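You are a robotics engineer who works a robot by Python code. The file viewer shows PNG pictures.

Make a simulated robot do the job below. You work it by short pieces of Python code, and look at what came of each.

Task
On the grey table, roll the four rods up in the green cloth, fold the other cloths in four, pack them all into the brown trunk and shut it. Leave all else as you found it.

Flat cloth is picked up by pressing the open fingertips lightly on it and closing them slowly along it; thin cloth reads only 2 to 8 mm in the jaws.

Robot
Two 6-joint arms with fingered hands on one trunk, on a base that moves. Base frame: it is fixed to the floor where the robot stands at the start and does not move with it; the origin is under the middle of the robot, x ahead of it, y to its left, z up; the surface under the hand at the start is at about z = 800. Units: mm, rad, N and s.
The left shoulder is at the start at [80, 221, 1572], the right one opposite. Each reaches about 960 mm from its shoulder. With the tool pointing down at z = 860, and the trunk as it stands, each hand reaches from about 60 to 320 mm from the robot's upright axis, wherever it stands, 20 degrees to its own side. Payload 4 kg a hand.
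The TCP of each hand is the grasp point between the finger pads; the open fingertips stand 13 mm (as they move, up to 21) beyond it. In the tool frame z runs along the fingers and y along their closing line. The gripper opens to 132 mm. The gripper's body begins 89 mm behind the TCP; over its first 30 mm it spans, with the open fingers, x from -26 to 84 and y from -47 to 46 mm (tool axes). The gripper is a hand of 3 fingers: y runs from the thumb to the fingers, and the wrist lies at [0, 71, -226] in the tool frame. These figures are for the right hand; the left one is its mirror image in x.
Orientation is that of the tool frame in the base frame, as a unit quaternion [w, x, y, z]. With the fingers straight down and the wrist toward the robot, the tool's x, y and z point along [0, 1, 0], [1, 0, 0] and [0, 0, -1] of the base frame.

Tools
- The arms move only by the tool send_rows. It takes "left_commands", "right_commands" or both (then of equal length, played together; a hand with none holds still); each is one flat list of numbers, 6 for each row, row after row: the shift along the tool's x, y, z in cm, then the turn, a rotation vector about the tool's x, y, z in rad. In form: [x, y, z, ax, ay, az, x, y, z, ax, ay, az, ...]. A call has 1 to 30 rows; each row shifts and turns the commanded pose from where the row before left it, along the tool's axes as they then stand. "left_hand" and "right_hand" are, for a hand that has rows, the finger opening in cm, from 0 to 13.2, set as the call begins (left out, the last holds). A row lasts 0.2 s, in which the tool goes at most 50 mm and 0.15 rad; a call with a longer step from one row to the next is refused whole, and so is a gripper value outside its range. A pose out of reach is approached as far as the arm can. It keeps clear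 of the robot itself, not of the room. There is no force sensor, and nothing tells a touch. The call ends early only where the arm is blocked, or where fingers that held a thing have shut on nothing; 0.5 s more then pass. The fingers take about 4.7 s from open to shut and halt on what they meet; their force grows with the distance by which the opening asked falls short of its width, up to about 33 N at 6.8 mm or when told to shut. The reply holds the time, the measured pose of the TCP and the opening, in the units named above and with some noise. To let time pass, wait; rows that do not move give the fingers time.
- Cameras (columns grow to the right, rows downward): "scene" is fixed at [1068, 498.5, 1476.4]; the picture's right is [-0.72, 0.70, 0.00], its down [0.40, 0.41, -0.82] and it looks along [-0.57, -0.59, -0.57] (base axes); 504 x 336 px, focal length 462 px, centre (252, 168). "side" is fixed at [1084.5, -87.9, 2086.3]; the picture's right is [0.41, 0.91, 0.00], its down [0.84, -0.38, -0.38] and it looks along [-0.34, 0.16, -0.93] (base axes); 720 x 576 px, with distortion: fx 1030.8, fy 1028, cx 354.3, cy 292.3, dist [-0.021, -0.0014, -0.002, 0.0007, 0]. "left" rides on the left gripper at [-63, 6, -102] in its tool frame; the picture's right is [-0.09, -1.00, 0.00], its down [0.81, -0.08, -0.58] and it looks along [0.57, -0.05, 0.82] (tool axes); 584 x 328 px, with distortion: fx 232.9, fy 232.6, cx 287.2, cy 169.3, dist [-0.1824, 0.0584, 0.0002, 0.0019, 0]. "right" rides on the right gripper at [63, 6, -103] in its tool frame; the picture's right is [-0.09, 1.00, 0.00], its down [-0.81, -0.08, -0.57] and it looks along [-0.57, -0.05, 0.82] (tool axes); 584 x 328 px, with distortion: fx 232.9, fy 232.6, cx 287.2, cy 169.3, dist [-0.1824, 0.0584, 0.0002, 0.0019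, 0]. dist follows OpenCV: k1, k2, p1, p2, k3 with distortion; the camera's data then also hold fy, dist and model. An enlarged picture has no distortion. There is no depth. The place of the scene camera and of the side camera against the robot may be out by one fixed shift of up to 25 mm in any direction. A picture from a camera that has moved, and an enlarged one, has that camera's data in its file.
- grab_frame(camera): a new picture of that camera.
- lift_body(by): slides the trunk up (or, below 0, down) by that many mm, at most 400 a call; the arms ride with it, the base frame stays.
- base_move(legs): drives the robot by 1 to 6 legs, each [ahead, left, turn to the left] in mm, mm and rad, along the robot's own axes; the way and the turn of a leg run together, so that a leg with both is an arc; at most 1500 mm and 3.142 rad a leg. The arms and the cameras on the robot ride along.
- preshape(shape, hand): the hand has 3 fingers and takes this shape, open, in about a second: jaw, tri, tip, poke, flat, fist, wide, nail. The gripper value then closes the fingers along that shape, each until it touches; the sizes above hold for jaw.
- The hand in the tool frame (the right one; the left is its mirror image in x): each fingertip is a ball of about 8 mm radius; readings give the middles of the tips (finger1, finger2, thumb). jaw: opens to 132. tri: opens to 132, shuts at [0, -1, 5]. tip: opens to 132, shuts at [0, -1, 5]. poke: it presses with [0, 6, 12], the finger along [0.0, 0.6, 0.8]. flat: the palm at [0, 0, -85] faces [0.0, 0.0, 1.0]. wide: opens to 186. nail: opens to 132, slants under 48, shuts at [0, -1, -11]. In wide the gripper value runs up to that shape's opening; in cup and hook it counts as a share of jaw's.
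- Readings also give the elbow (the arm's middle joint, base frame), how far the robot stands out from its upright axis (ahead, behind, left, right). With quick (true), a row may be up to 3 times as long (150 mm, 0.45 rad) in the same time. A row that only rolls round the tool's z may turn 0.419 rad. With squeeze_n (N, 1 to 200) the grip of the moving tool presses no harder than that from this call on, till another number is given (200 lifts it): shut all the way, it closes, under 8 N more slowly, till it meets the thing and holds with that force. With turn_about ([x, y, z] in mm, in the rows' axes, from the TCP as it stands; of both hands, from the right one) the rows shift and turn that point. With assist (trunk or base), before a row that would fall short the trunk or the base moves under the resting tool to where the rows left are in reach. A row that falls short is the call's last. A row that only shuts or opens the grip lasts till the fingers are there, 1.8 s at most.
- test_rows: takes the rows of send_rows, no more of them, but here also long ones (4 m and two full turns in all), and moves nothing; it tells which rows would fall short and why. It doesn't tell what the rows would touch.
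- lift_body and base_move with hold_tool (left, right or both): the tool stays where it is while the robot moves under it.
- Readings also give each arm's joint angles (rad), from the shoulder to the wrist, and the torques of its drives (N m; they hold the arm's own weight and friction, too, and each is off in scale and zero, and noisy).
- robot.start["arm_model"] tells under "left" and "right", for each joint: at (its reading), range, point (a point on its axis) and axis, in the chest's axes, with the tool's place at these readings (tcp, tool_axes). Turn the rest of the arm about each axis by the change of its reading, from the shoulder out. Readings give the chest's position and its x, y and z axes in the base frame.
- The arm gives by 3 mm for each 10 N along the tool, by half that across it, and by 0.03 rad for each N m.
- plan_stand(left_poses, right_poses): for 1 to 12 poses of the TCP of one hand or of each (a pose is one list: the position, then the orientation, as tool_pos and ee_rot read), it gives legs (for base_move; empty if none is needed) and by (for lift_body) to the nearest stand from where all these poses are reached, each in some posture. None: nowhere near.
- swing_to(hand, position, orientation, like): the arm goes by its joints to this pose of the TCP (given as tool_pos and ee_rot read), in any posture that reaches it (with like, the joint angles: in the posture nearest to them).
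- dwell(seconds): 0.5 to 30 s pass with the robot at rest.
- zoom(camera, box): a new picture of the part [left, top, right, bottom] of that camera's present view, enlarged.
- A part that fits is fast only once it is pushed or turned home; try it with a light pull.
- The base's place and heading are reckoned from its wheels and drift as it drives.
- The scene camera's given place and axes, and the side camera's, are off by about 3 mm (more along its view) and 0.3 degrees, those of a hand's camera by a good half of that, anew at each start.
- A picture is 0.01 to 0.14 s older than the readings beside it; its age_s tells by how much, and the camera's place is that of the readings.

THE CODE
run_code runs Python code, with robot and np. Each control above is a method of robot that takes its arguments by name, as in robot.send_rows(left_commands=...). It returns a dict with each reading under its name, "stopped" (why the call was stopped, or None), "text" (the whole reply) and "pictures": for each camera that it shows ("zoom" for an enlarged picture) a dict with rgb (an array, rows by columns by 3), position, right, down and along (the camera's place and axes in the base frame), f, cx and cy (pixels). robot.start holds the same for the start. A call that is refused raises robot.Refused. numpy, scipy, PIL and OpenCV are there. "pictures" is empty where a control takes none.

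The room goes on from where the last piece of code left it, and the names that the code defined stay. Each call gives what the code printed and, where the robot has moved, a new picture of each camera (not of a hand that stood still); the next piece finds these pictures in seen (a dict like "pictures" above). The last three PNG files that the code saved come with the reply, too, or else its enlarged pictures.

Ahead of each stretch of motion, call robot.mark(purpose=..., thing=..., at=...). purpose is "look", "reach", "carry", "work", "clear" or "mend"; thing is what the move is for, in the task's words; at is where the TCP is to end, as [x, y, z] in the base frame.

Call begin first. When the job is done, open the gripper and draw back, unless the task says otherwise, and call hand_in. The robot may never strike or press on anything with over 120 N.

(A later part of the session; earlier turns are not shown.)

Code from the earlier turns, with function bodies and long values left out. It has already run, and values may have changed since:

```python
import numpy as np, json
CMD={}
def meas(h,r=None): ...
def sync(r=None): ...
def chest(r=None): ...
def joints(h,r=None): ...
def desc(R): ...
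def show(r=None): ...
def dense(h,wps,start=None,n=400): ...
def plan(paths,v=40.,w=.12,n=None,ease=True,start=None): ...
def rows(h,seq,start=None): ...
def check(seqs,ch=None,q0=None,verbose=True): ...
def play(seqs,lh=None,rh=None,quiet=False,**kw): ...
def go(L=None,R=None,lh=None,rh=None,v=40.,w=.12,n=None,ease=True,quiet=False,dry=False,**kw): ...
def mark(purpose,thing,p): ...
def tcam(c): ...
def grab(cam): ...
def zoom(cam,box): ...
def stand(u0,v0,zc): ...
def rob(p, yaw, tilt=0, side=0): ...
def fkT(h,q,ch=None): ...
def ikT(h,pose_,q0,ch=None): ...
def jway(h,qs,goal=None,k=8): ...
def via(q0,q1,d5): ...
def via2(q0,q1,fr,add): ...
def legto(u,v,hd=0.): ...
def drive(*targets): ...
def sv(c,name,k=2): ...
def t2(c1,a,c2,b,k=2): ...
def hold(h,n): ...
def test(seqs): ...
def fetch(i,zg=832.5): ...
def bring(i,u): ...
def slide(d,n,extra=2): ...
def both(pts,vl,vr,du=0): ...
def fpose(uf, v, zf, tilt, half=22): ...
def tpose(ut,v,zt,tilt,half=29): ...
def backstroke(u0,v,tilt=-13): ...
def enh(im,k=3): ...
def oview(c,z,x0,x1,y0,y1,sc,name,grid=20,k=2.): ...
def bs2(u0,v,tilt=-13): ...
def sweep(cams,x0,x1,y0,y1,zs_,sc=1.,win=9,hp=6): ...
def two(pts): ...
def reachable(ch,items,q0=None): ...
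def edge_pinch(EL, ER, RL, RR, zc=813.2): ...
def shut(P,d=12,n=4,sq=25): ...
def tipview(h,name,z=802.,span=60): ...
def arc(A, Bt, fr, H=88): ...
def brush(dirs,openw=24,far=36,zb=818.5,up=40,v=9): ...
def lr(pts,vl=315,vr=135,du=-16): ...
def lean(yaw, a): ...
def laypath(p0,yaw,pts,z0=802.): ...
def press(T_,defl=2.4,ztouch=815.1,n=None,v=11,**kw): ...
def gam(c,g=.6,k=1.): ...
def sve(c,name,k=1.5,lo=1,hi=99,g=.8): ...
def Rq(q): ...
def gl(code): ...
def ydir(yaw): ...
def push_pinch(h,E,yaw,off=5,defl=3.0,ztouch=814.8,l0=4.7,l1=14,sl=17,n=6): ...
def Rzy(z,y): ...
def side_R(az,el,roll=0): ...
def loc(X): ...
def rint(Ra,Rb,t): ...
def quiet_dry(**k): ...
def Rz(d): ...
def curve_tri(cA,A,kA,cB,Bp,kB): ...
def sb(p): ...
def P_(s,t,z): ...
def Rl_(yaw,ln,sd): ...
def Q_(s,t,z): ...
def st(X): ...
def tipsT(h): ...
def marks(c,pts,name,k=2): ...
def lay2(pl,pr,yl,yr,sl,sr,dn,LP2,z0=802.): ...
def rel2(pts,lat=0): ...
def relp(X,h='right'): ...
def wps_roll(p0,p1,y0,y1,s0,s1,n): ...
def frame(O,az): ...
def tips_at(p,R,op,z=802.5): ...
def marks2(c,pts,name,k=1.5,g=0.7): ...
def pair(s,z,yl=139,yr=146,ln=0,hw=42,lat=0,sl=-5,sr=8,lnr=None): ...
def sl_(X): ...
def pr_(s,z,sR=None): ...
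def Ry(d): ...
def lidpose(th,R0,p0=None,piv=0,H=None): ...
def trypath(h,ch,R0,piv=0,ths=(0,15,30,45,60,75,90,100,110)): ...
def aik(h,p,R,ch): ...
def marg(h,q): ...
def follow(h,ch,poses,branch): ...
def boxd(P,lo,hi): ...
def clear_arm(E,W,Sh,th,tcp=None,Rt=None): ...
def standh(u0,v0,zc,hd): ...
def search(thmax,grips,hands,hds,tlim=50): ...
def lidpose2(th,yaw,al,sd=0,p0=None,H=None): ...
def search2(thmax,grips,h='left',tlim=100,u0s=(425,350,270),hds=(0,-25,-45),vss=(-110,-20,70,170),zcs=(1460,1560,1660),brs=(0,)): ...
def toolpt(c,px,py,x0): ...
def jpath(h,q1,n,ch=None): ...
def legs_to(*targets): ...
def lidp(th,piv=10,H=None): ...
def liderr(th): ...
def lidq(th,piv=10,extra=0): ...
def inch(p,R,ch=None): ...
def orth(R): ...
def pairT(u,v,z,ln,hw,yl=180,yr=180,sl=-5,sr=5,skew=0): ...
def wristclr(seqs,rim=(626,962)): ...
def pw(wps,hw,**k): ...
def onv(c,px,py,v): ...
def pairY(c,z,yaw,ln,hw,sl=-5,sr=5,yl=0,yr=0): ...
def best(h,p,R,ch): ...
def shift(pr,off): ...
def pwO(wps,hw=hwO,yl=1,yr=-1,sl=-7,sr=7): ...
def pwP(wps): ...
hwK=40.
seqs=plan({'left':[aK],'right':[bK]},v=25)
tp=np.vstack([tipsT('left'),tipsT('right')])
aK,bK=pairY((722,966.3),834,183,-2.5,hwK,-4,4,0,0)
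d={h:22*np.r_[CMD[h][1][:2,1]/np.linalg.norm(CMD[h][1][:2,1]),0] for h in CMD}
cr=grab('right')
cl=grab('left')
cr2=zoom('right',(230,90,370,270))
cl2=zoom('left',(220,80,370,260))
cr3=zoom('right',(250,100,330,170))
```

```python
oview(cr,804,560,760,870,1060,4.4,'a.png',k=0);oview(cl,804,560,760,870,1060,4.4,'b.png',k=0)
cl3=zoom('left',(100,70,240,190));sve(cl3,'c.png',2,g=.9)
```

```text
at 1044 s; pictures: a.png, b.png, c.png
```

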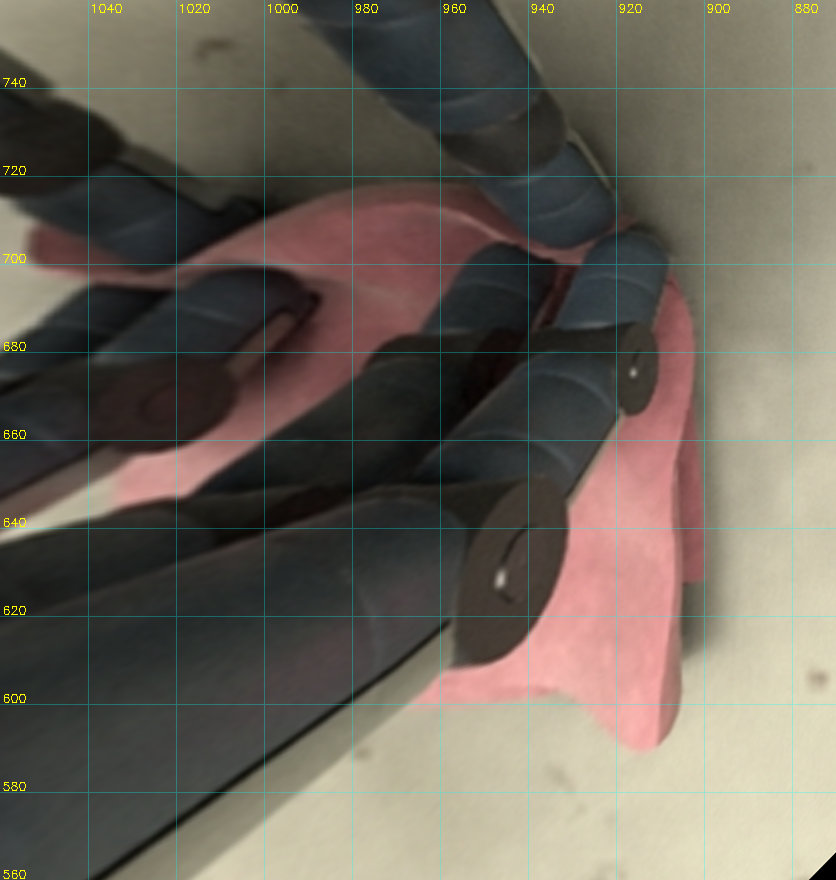

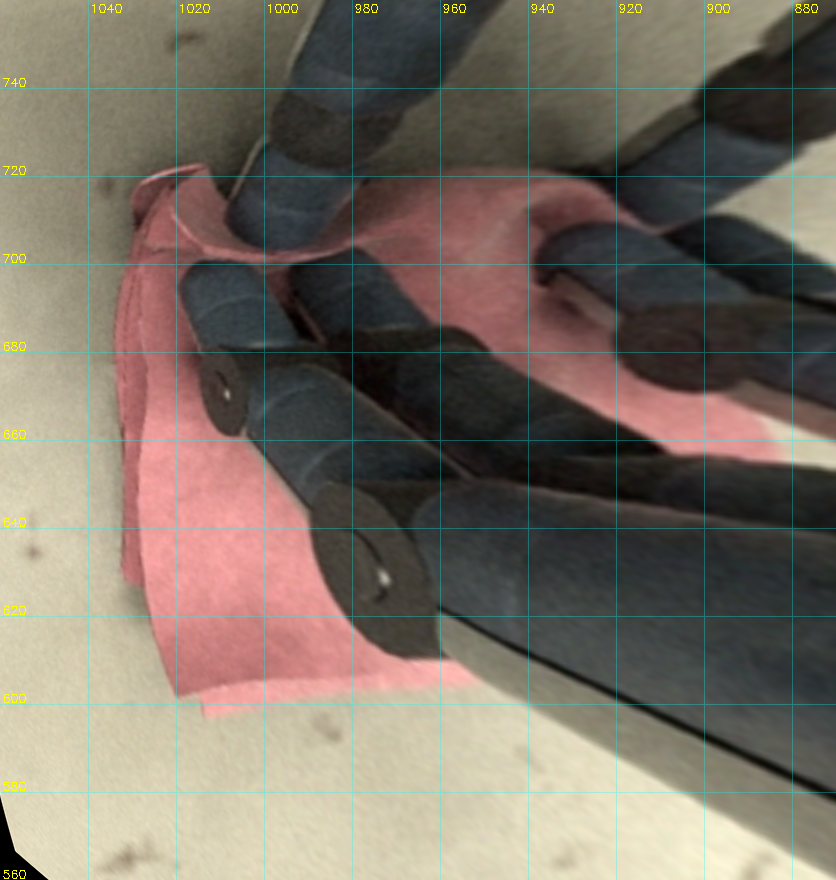

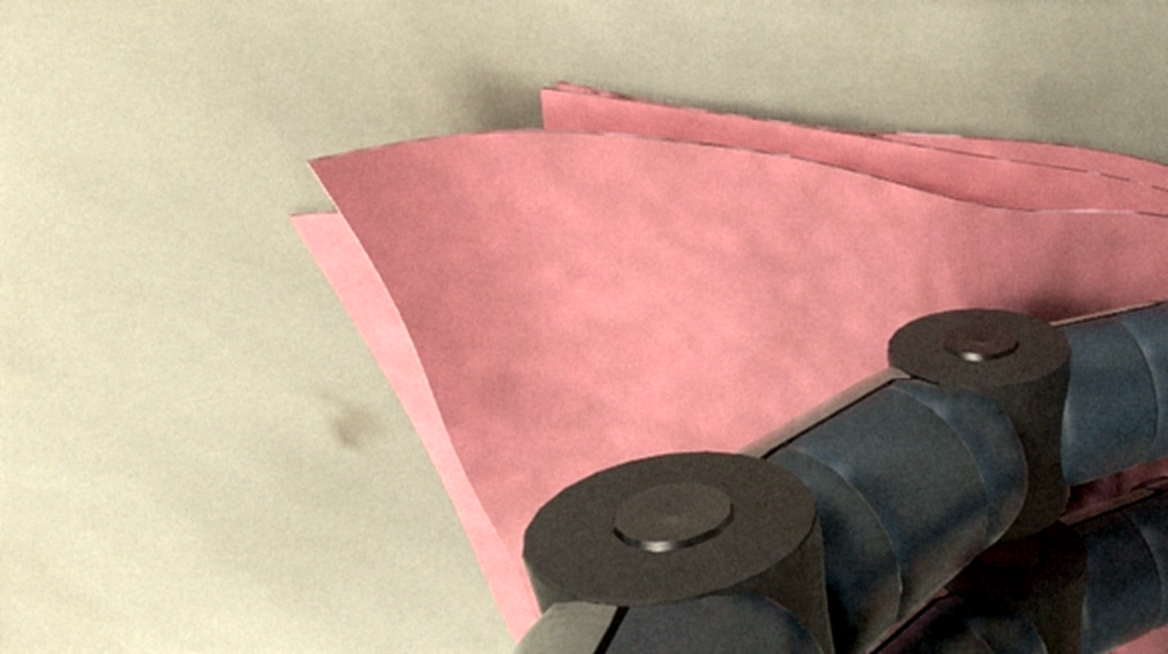

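```python
mark('carry','pink cloth',(820,-158,860))
cK2=(CMD['left'][0]+CMD['right'][0])[:2]/2;print(cK2)
W=[pairY(cK2+[-10,0],850,183,-2,hwK,-4,4),pairY(cK2+[-40,0],900,182,0,hwK,-4,4),pairY(cK2+[-60,0],945,181,6,hwK,-4,4)]
seqs=plan({'left':[w[0] for w in W],'right':[w[1] for w in W]},v=12)
check(seqs)
if test(seqs):
    play(seqs)
    cr=zoom('right',(180,10,400,280));cl=zoom('left',(180,10,400,280));sve(cr,'a.png',2.2,g=.7);sve(cl,'b.png',2.2,g=.7)
```

```text
[699.94482168 964.40394981]
left 15 rows; ik err 0.0 margins [1.39 1.12 0.81 2.52 1.01 0.42] max dq 0.06 end [-0.48 -0.03  1.76 -0.35 -1.   -2.56]
right 15 rows; ik err 0.0 margins [1.41 1.11 0.79 2.54 1.02 0.31] max dq 0.06 end [-0.45 -0.04  1.77 -0.33 -0.99 -2.59]
every row is in reach
t 1047.3 stopped None
  left [ 639.2 1004.   944.3] yaw -179 tilt 6 side -4 err [-0.  -0.4 -0.7] open 2.5 tips [[-11.7, 5.9, 4.4], [11.8, 5.1, 4.7], [0.4, -8.9, 1.6]] q [-0.48 -0.04  1.77 -0.35 -1.   -2.56]
  right [641.1 926.  945.2] yaw -179 tilt 6 side 4 err [0.5 1.6 0.2] open 0.0 tips [[11.5, 3.2, 4.0], [-11.7, 5.3, 5.1], [0.3, -7.8, 4.9]] q [-0.46 -0.05  1.79 -0.33 -0.99 -2.59]
at 1048 s; pictures: scene, right, left, side, a.png, b.png
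```

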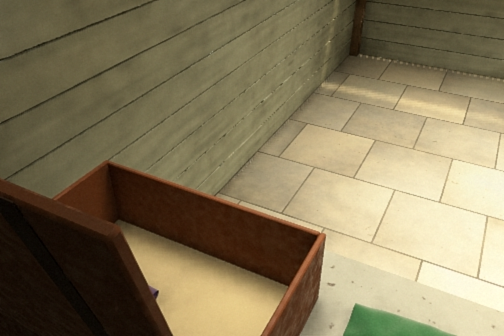

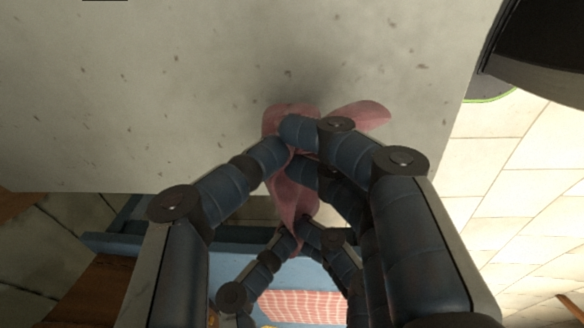

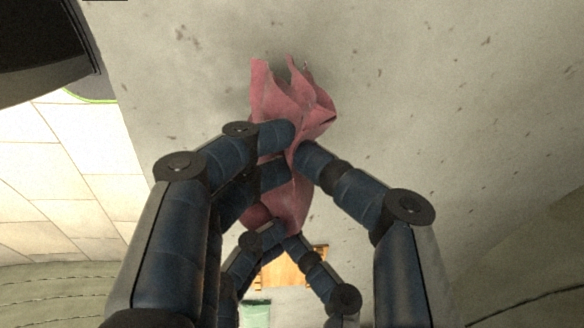

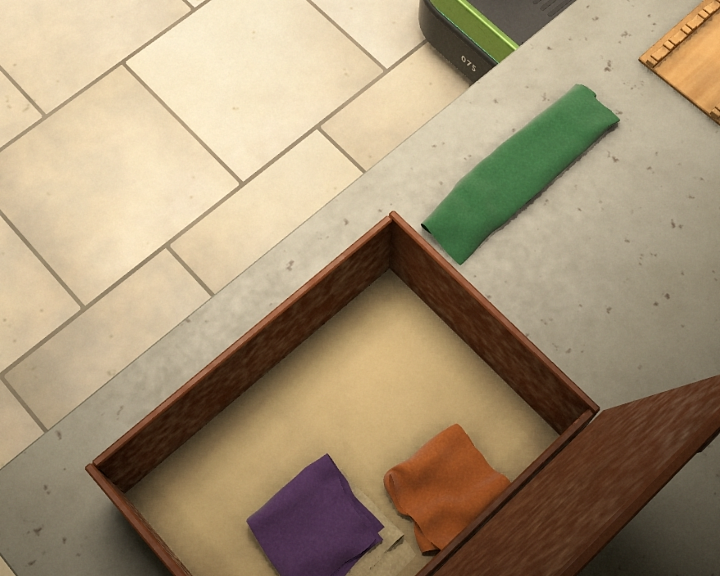

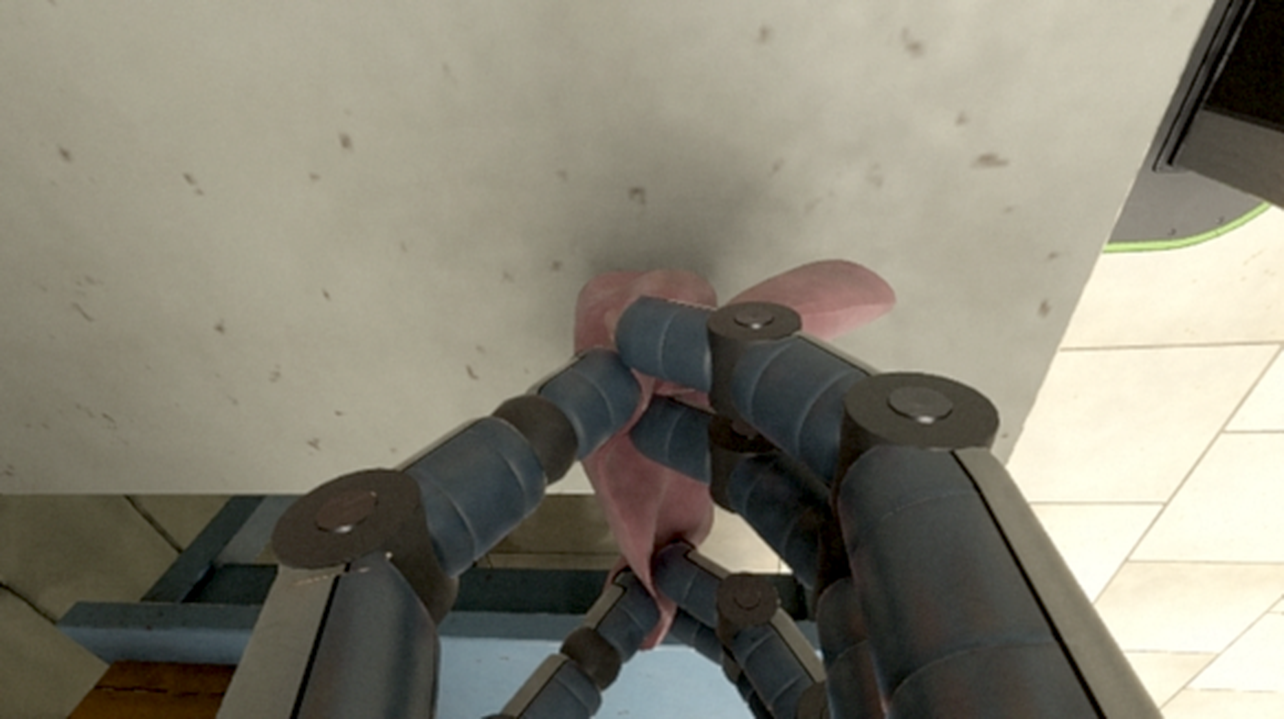

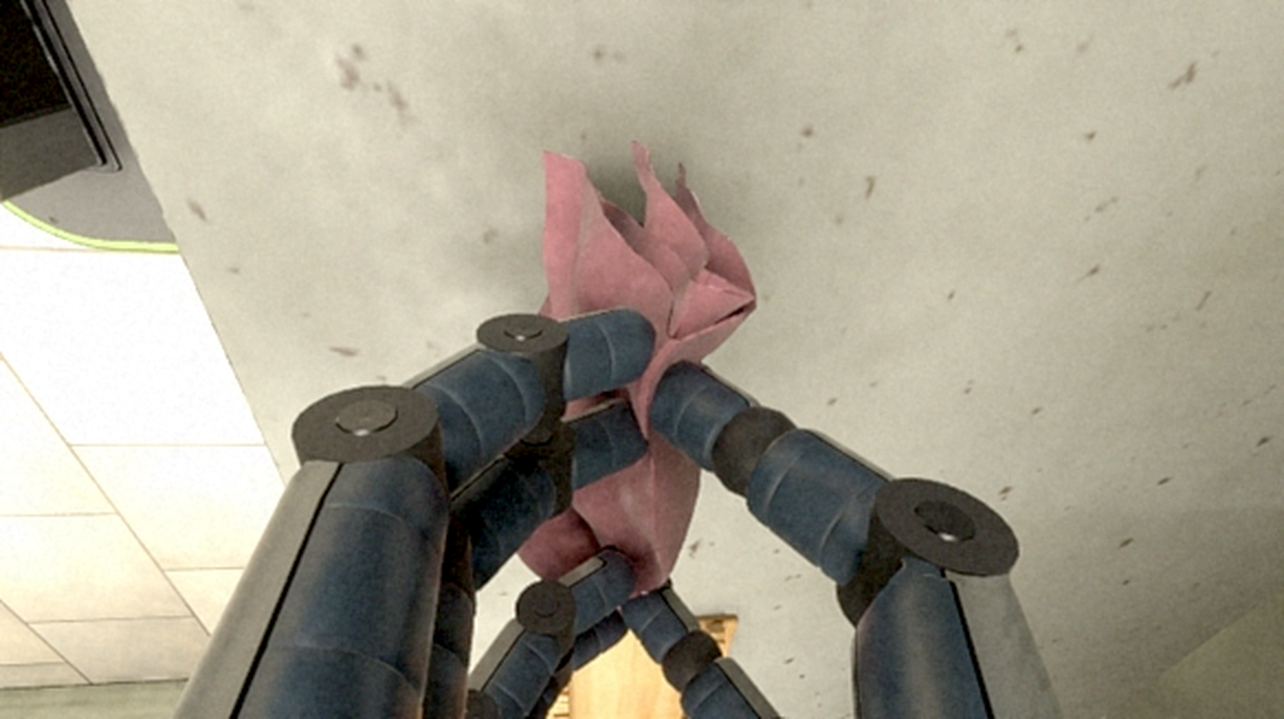

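```python
W=[pairY((610,963),1020,181,15,hwK,-4,4),pairY((586,962),1075,181,22,hwK,-4,4)]
seqs=plan({'left':[w[0] for w in W],'right':[w[1] for w in W]},v=24,w=.06)
check(seqs)
assert test(seqs)
play(seqs,quiet=True)
r=robot.lift_body(by=58);sync(r)
r=robot.base_move(legs=legs_to((400,-140,0)));sync(r);print(r['stopped'],r['robot x, y, heading']);show(r);print(chest()[0].round(0))
cr=grab('right');cl=grab('left')
oview(cr,815,600,980,-480,20,2,'a.png');oview(cl,815,600,980,-480,20,2,'b.png')
```

```text
left 8 rows; ik err 0.0 margins [1.2  0.93 0.33 2.25 0.9  0.45] max dq 0.08 end [-0.67 -0.23  2.23 -0.61 -1.1  -2.43]
right 8 rows; ik err 0.0 margins [1.24 0.9  0.31 2.28 0.93 0.42] max dq 0.08 end [-0.63 -0.25  2.25 -0.58 -1.08 -2.46]
every row is in reach
None [431.7, -21.3, 0.324]
t 1057.5 stopped None
  left [ 850.2 -119.2 1132.4] yaw -179 tilt 22 side -3 err [0. 0. 0.] open 2.5 tips [[-11.7, 5.9, 4.4], [11.8, 5.1, 4.7], [0.4, -8.9, 1.6]] q [-0.68 -0.23  2.24 -0.62 -1.11 -2.42]
  right [ 851.6 -197.4 1132.8] yaw 180 tilt 22 side 4 err [0. 0. 0.] open 0.0 tips [[12.3, 5.2, 4.0], [-11.7, 5.3, 5.1], [0.3, -7.8, 4.9]] q [-0.64 -0.26  2.26 -0.59 -1.08 -2.46]
[ 407. -157. 1579.]
at 1058 s; pictures: scene, right, left, side, a.png, b.png
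```

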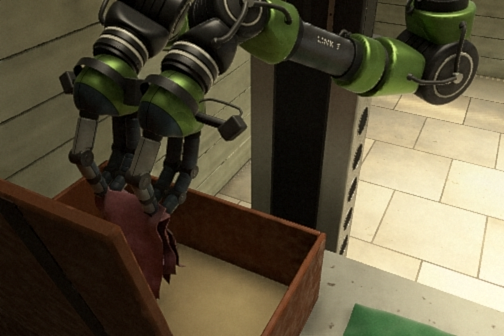

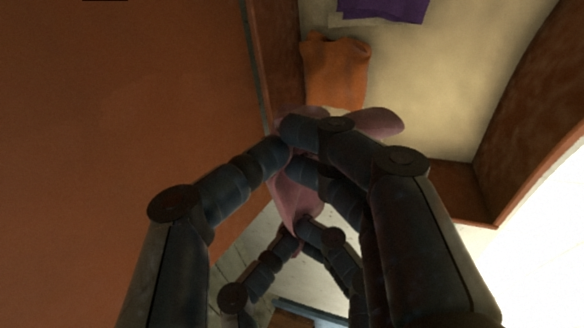

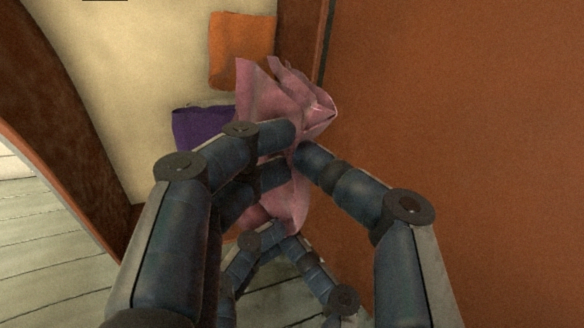

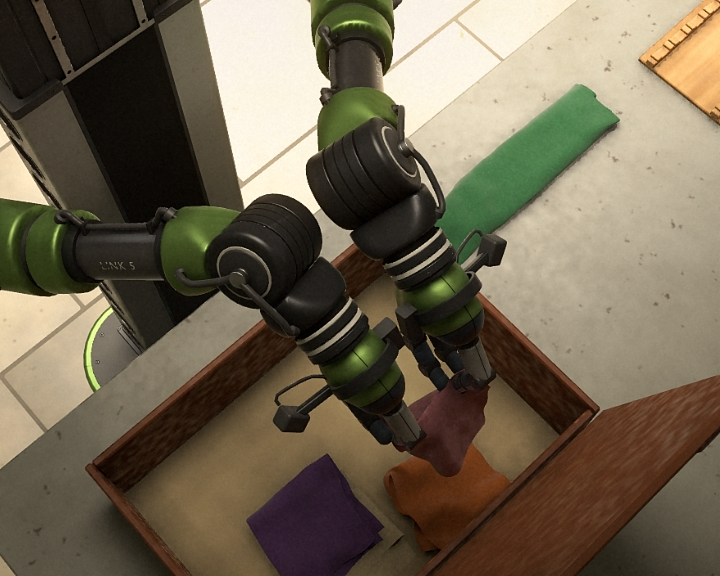

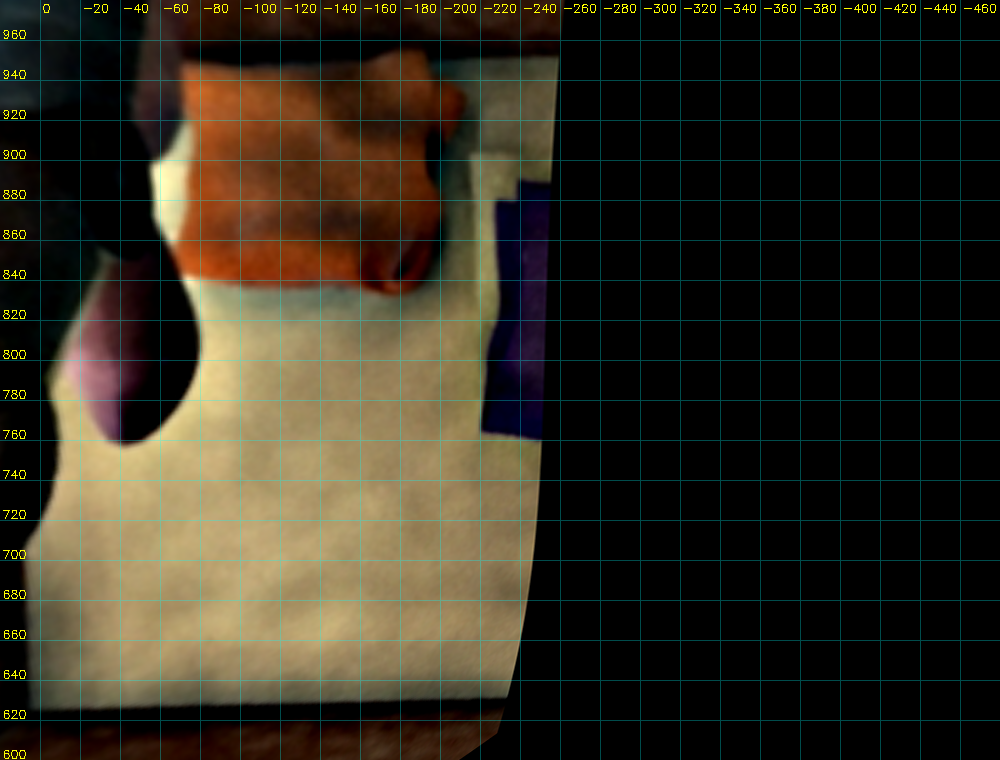

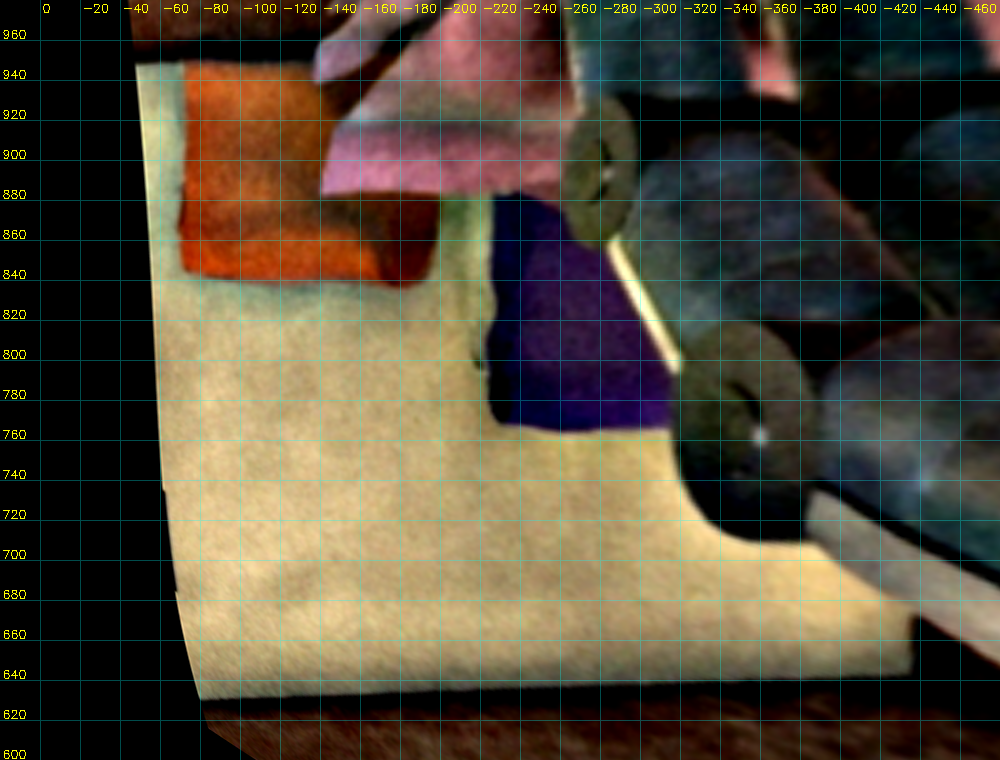

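```python
cs=zoom('scene',(70,170,220,310));sve(cs,'a.png',2.2,g=.55)
cd=zoom('side',(370,350,530,490));sve(cd,'b.png',1.5,g=.55)
cl2=zoom('left',(220,40,360,160));sve(cl2,'c.png',2,g=.7)
```

```text
at 1058 s; pictures: a.png, b.png, c.png
```

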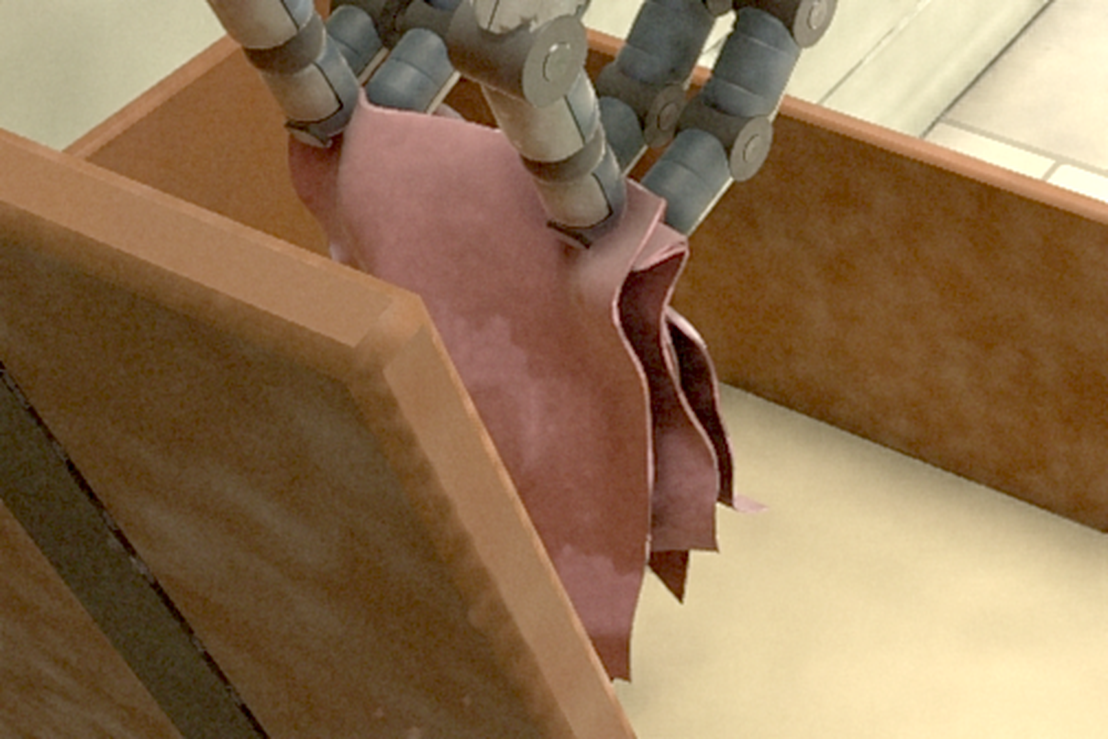

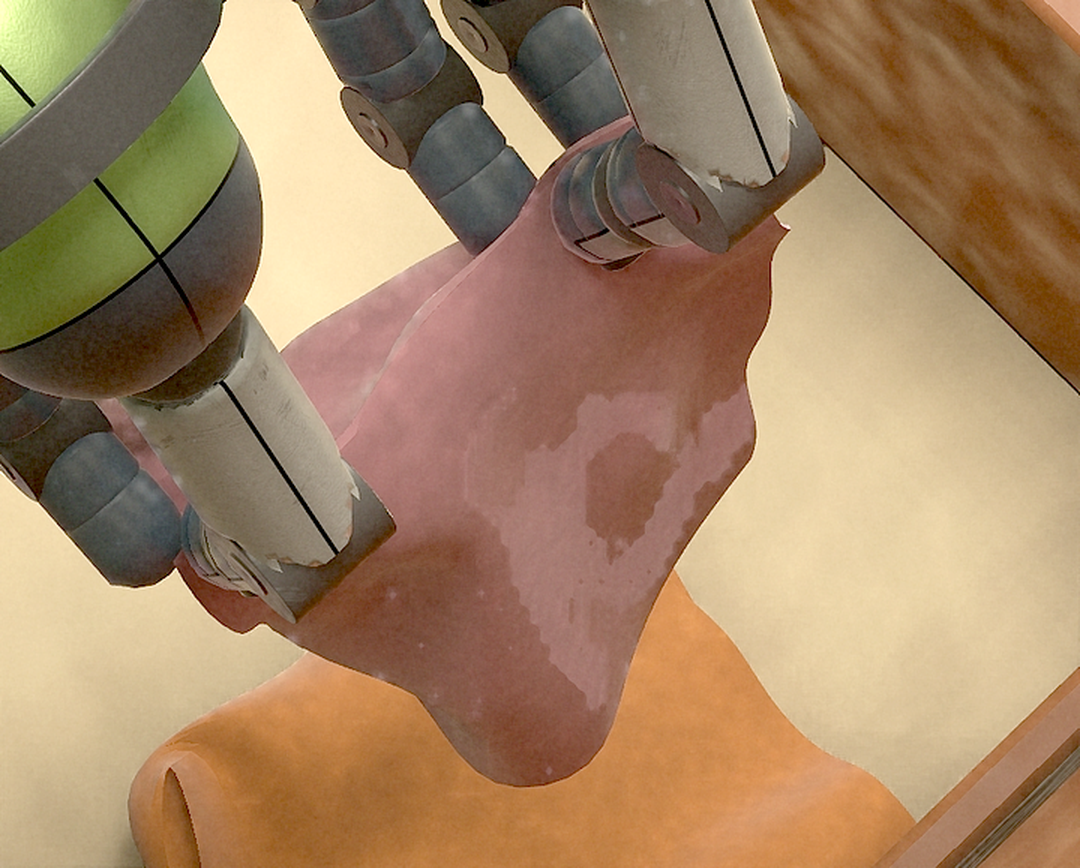

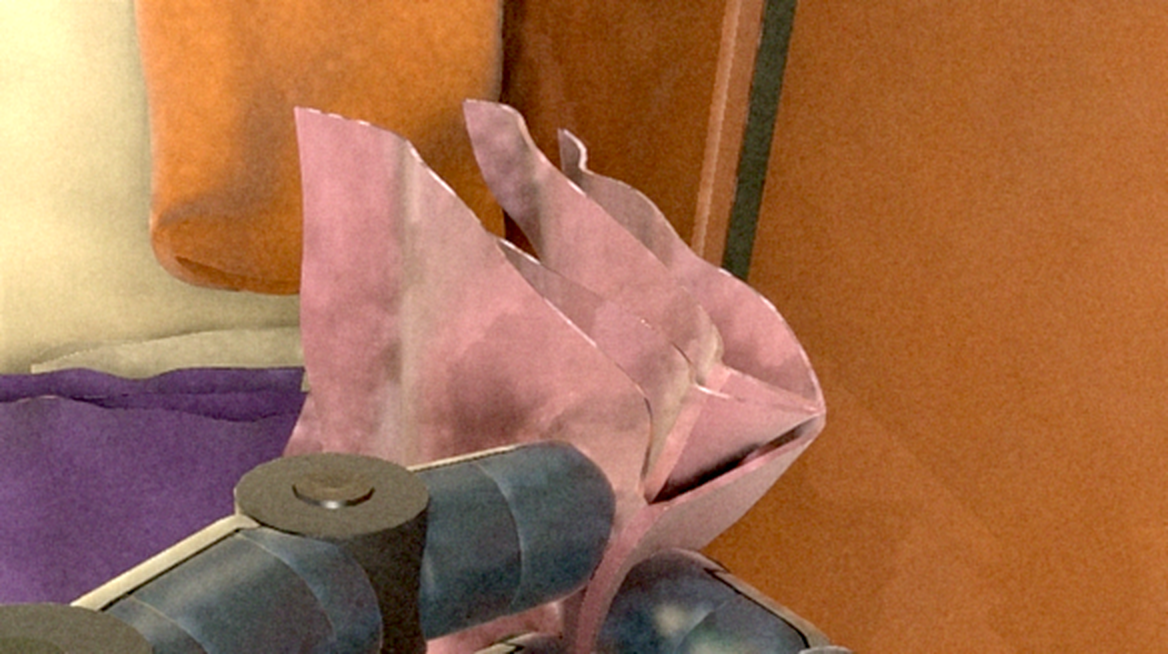

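```python
def pwK(wps):
    W=[pairY((u,v),z,181,ln,hw,-4,4,1,-1) for u,v,z,ln,hw in wps]
    return {'left':[w[0] for w in W],'right':[w[1] for w in W]}
seqs=plan(pwK([(868,-150,1060,38,43),(884,-145,985,52,45.5)]),v=18,w=.045)
check(seqs);wristclr(seqs,(624,962))
assert test(seqs)
play(seqs)
cd=zoom('side',(380,380,570,540));sve(cd,'a.png',1.5,g=.55)
cr2=zoom('right',(230,30,450,200));sve(cr2,'b.png',1.8,g=.55)
cl2=zoom('left',(180,20,380,170));sve(cl2,'c.png',1.8,g=.6)
```

```text
left 14 rows; ik err 0.0 margins [1.13 0.81 0.35 0.92 0.92 0.59] max dq 0.15 end [-0.73 -0.29  1.55 -1.94 -0.8  -1.03]
right 14 rows; ik err 0.0 margins [1.11 0.82 0.33 0.93 0.95 0.56] max dq 0.15 end [-0.76 -0.27  1.53 -1.93 -0.81 -1.04]
left wrist-rim min 112
right wrist-rim min 113
every row is in reach
t 1061.5 stopped None
  left [ 883.1 -101.4  987.3] yaw -175 tilt 52 side -3 err [-0.1 -1.8  2.3] open 2.2 tips [[-11.7, 5.9, 4.4], [11.9, 7.1, 4.7], [0.4, -8.9, 1.6]] q [-0.75 -0.3   1.56 -1.94 -0.8  -1.03]
  right [ 884.  -184.1  987.5] yaw 178 tilt 52 side 4 err [-0.8  6.4  2.5] open 0.0 tips [[12.3, 5.2, 4.0], [-12.1, 5.6, 6.0], [0.2, -6.7, 3.7]] q [-0.78 -0.28  1.55 -1.92 -0.81 -1.06]
at 1062 s; pictures: scene, right, left, side, a.png, b.png, c.png
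```

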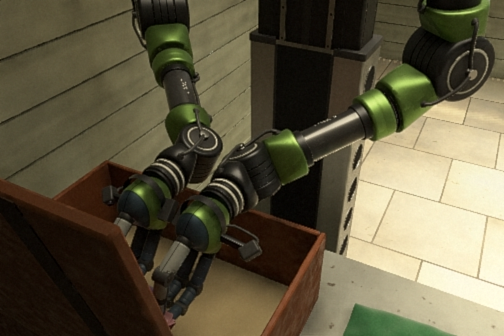

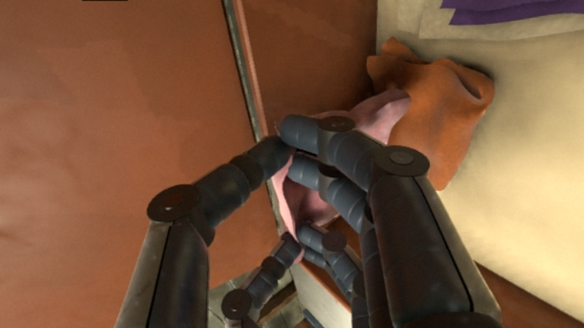

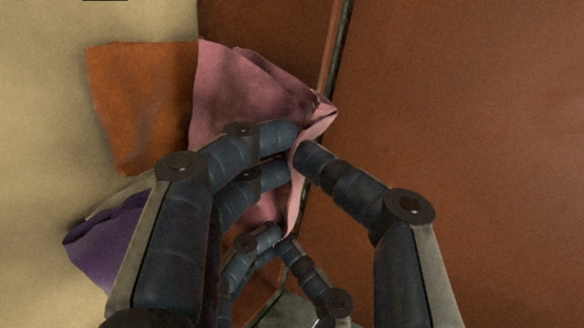

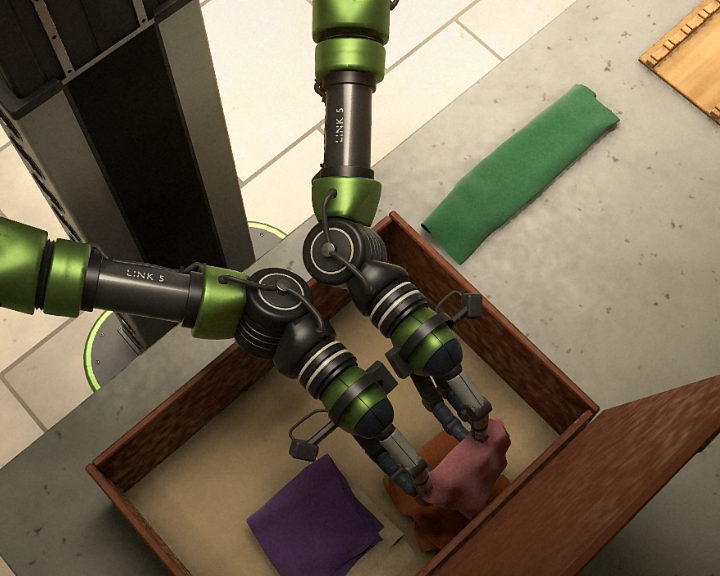

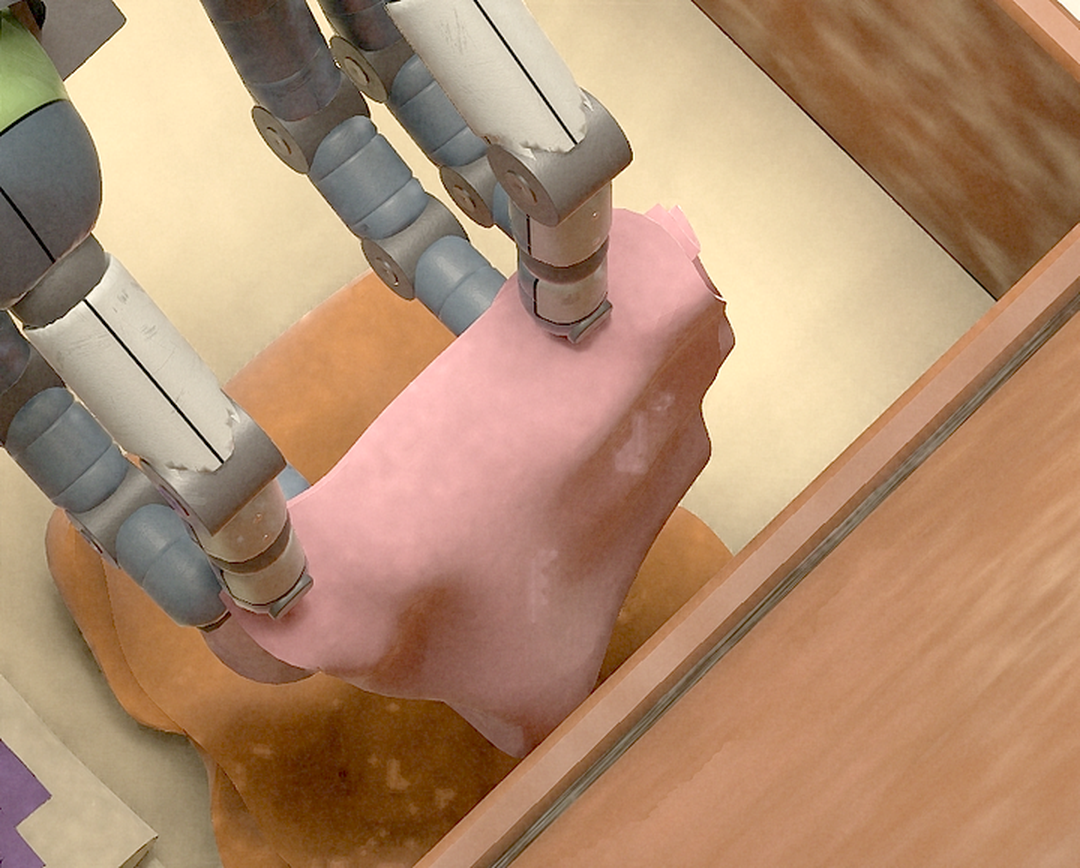

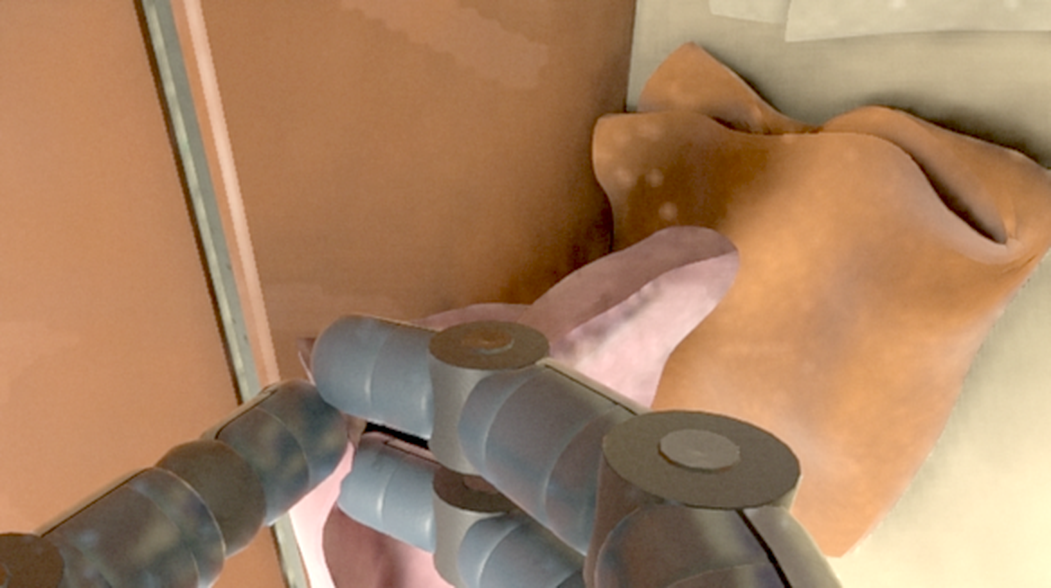

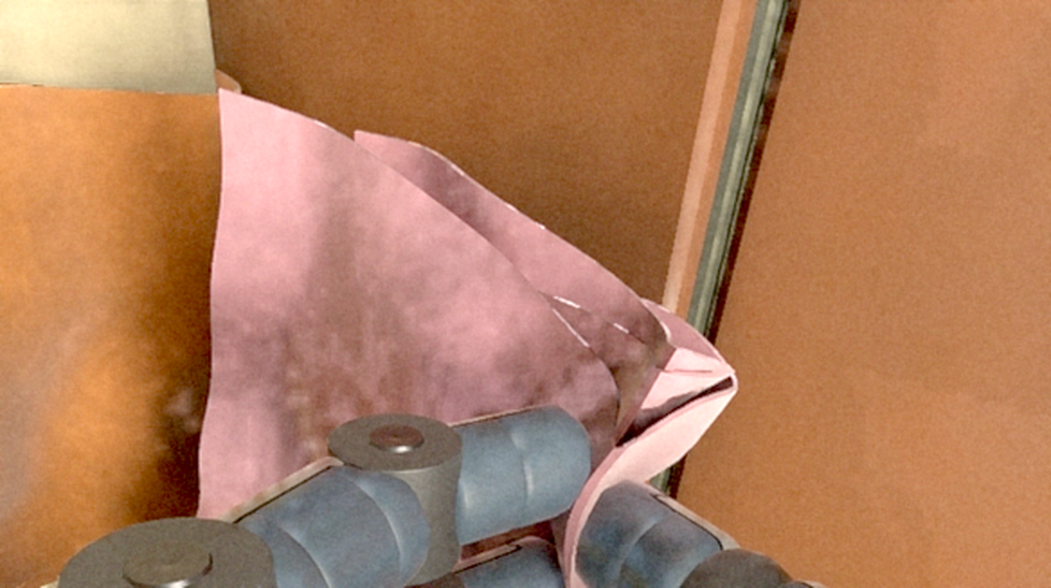

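```python
seqs=plan(pwK([(884,-142,985,52,40.5)]),n=3,ease=False)
play(seqs)
cd=zoom('side',(400,410,540,530));sve(cd,'a.png',1.5,g=.55)
cr2=zoom('right',(250,70,430,250));sve(cr2,'b.png',2.4,g=.55)
cl2=zoom('left',(160,20,360,260));sve(cl2,'c.png',2.4,g=.6)
```

```text
t 1063.0 stopped None
  left [ 883.  -100.4  986. ] yaw -175 tilt 52 side -2 err [-0.3  1.1  1. ] open 2.2 tips [[-11.7, 5.9, 4.4], [12.1, 5.1, 5.0], [0.4, -8.9, 1.6]] q [-0.75 -0.3   1.56 -1.94 -0.81 -1.03]
  right [ 883.3 -179.6  985.7] yaw 177 tilt 52 side 3 err [-1.4  2.9  0.7] open 0.0 tips [[11.5, 4.7, 4.8], [-12.2, 5.1, 5.8], [0.2, -6.7, 3.7]] q [-0.8  -0.27  1.54 -1.9  -0.83 -1.07]
at 1063 s; pictures: scene, right, side, a.png, b.png, c.png
```

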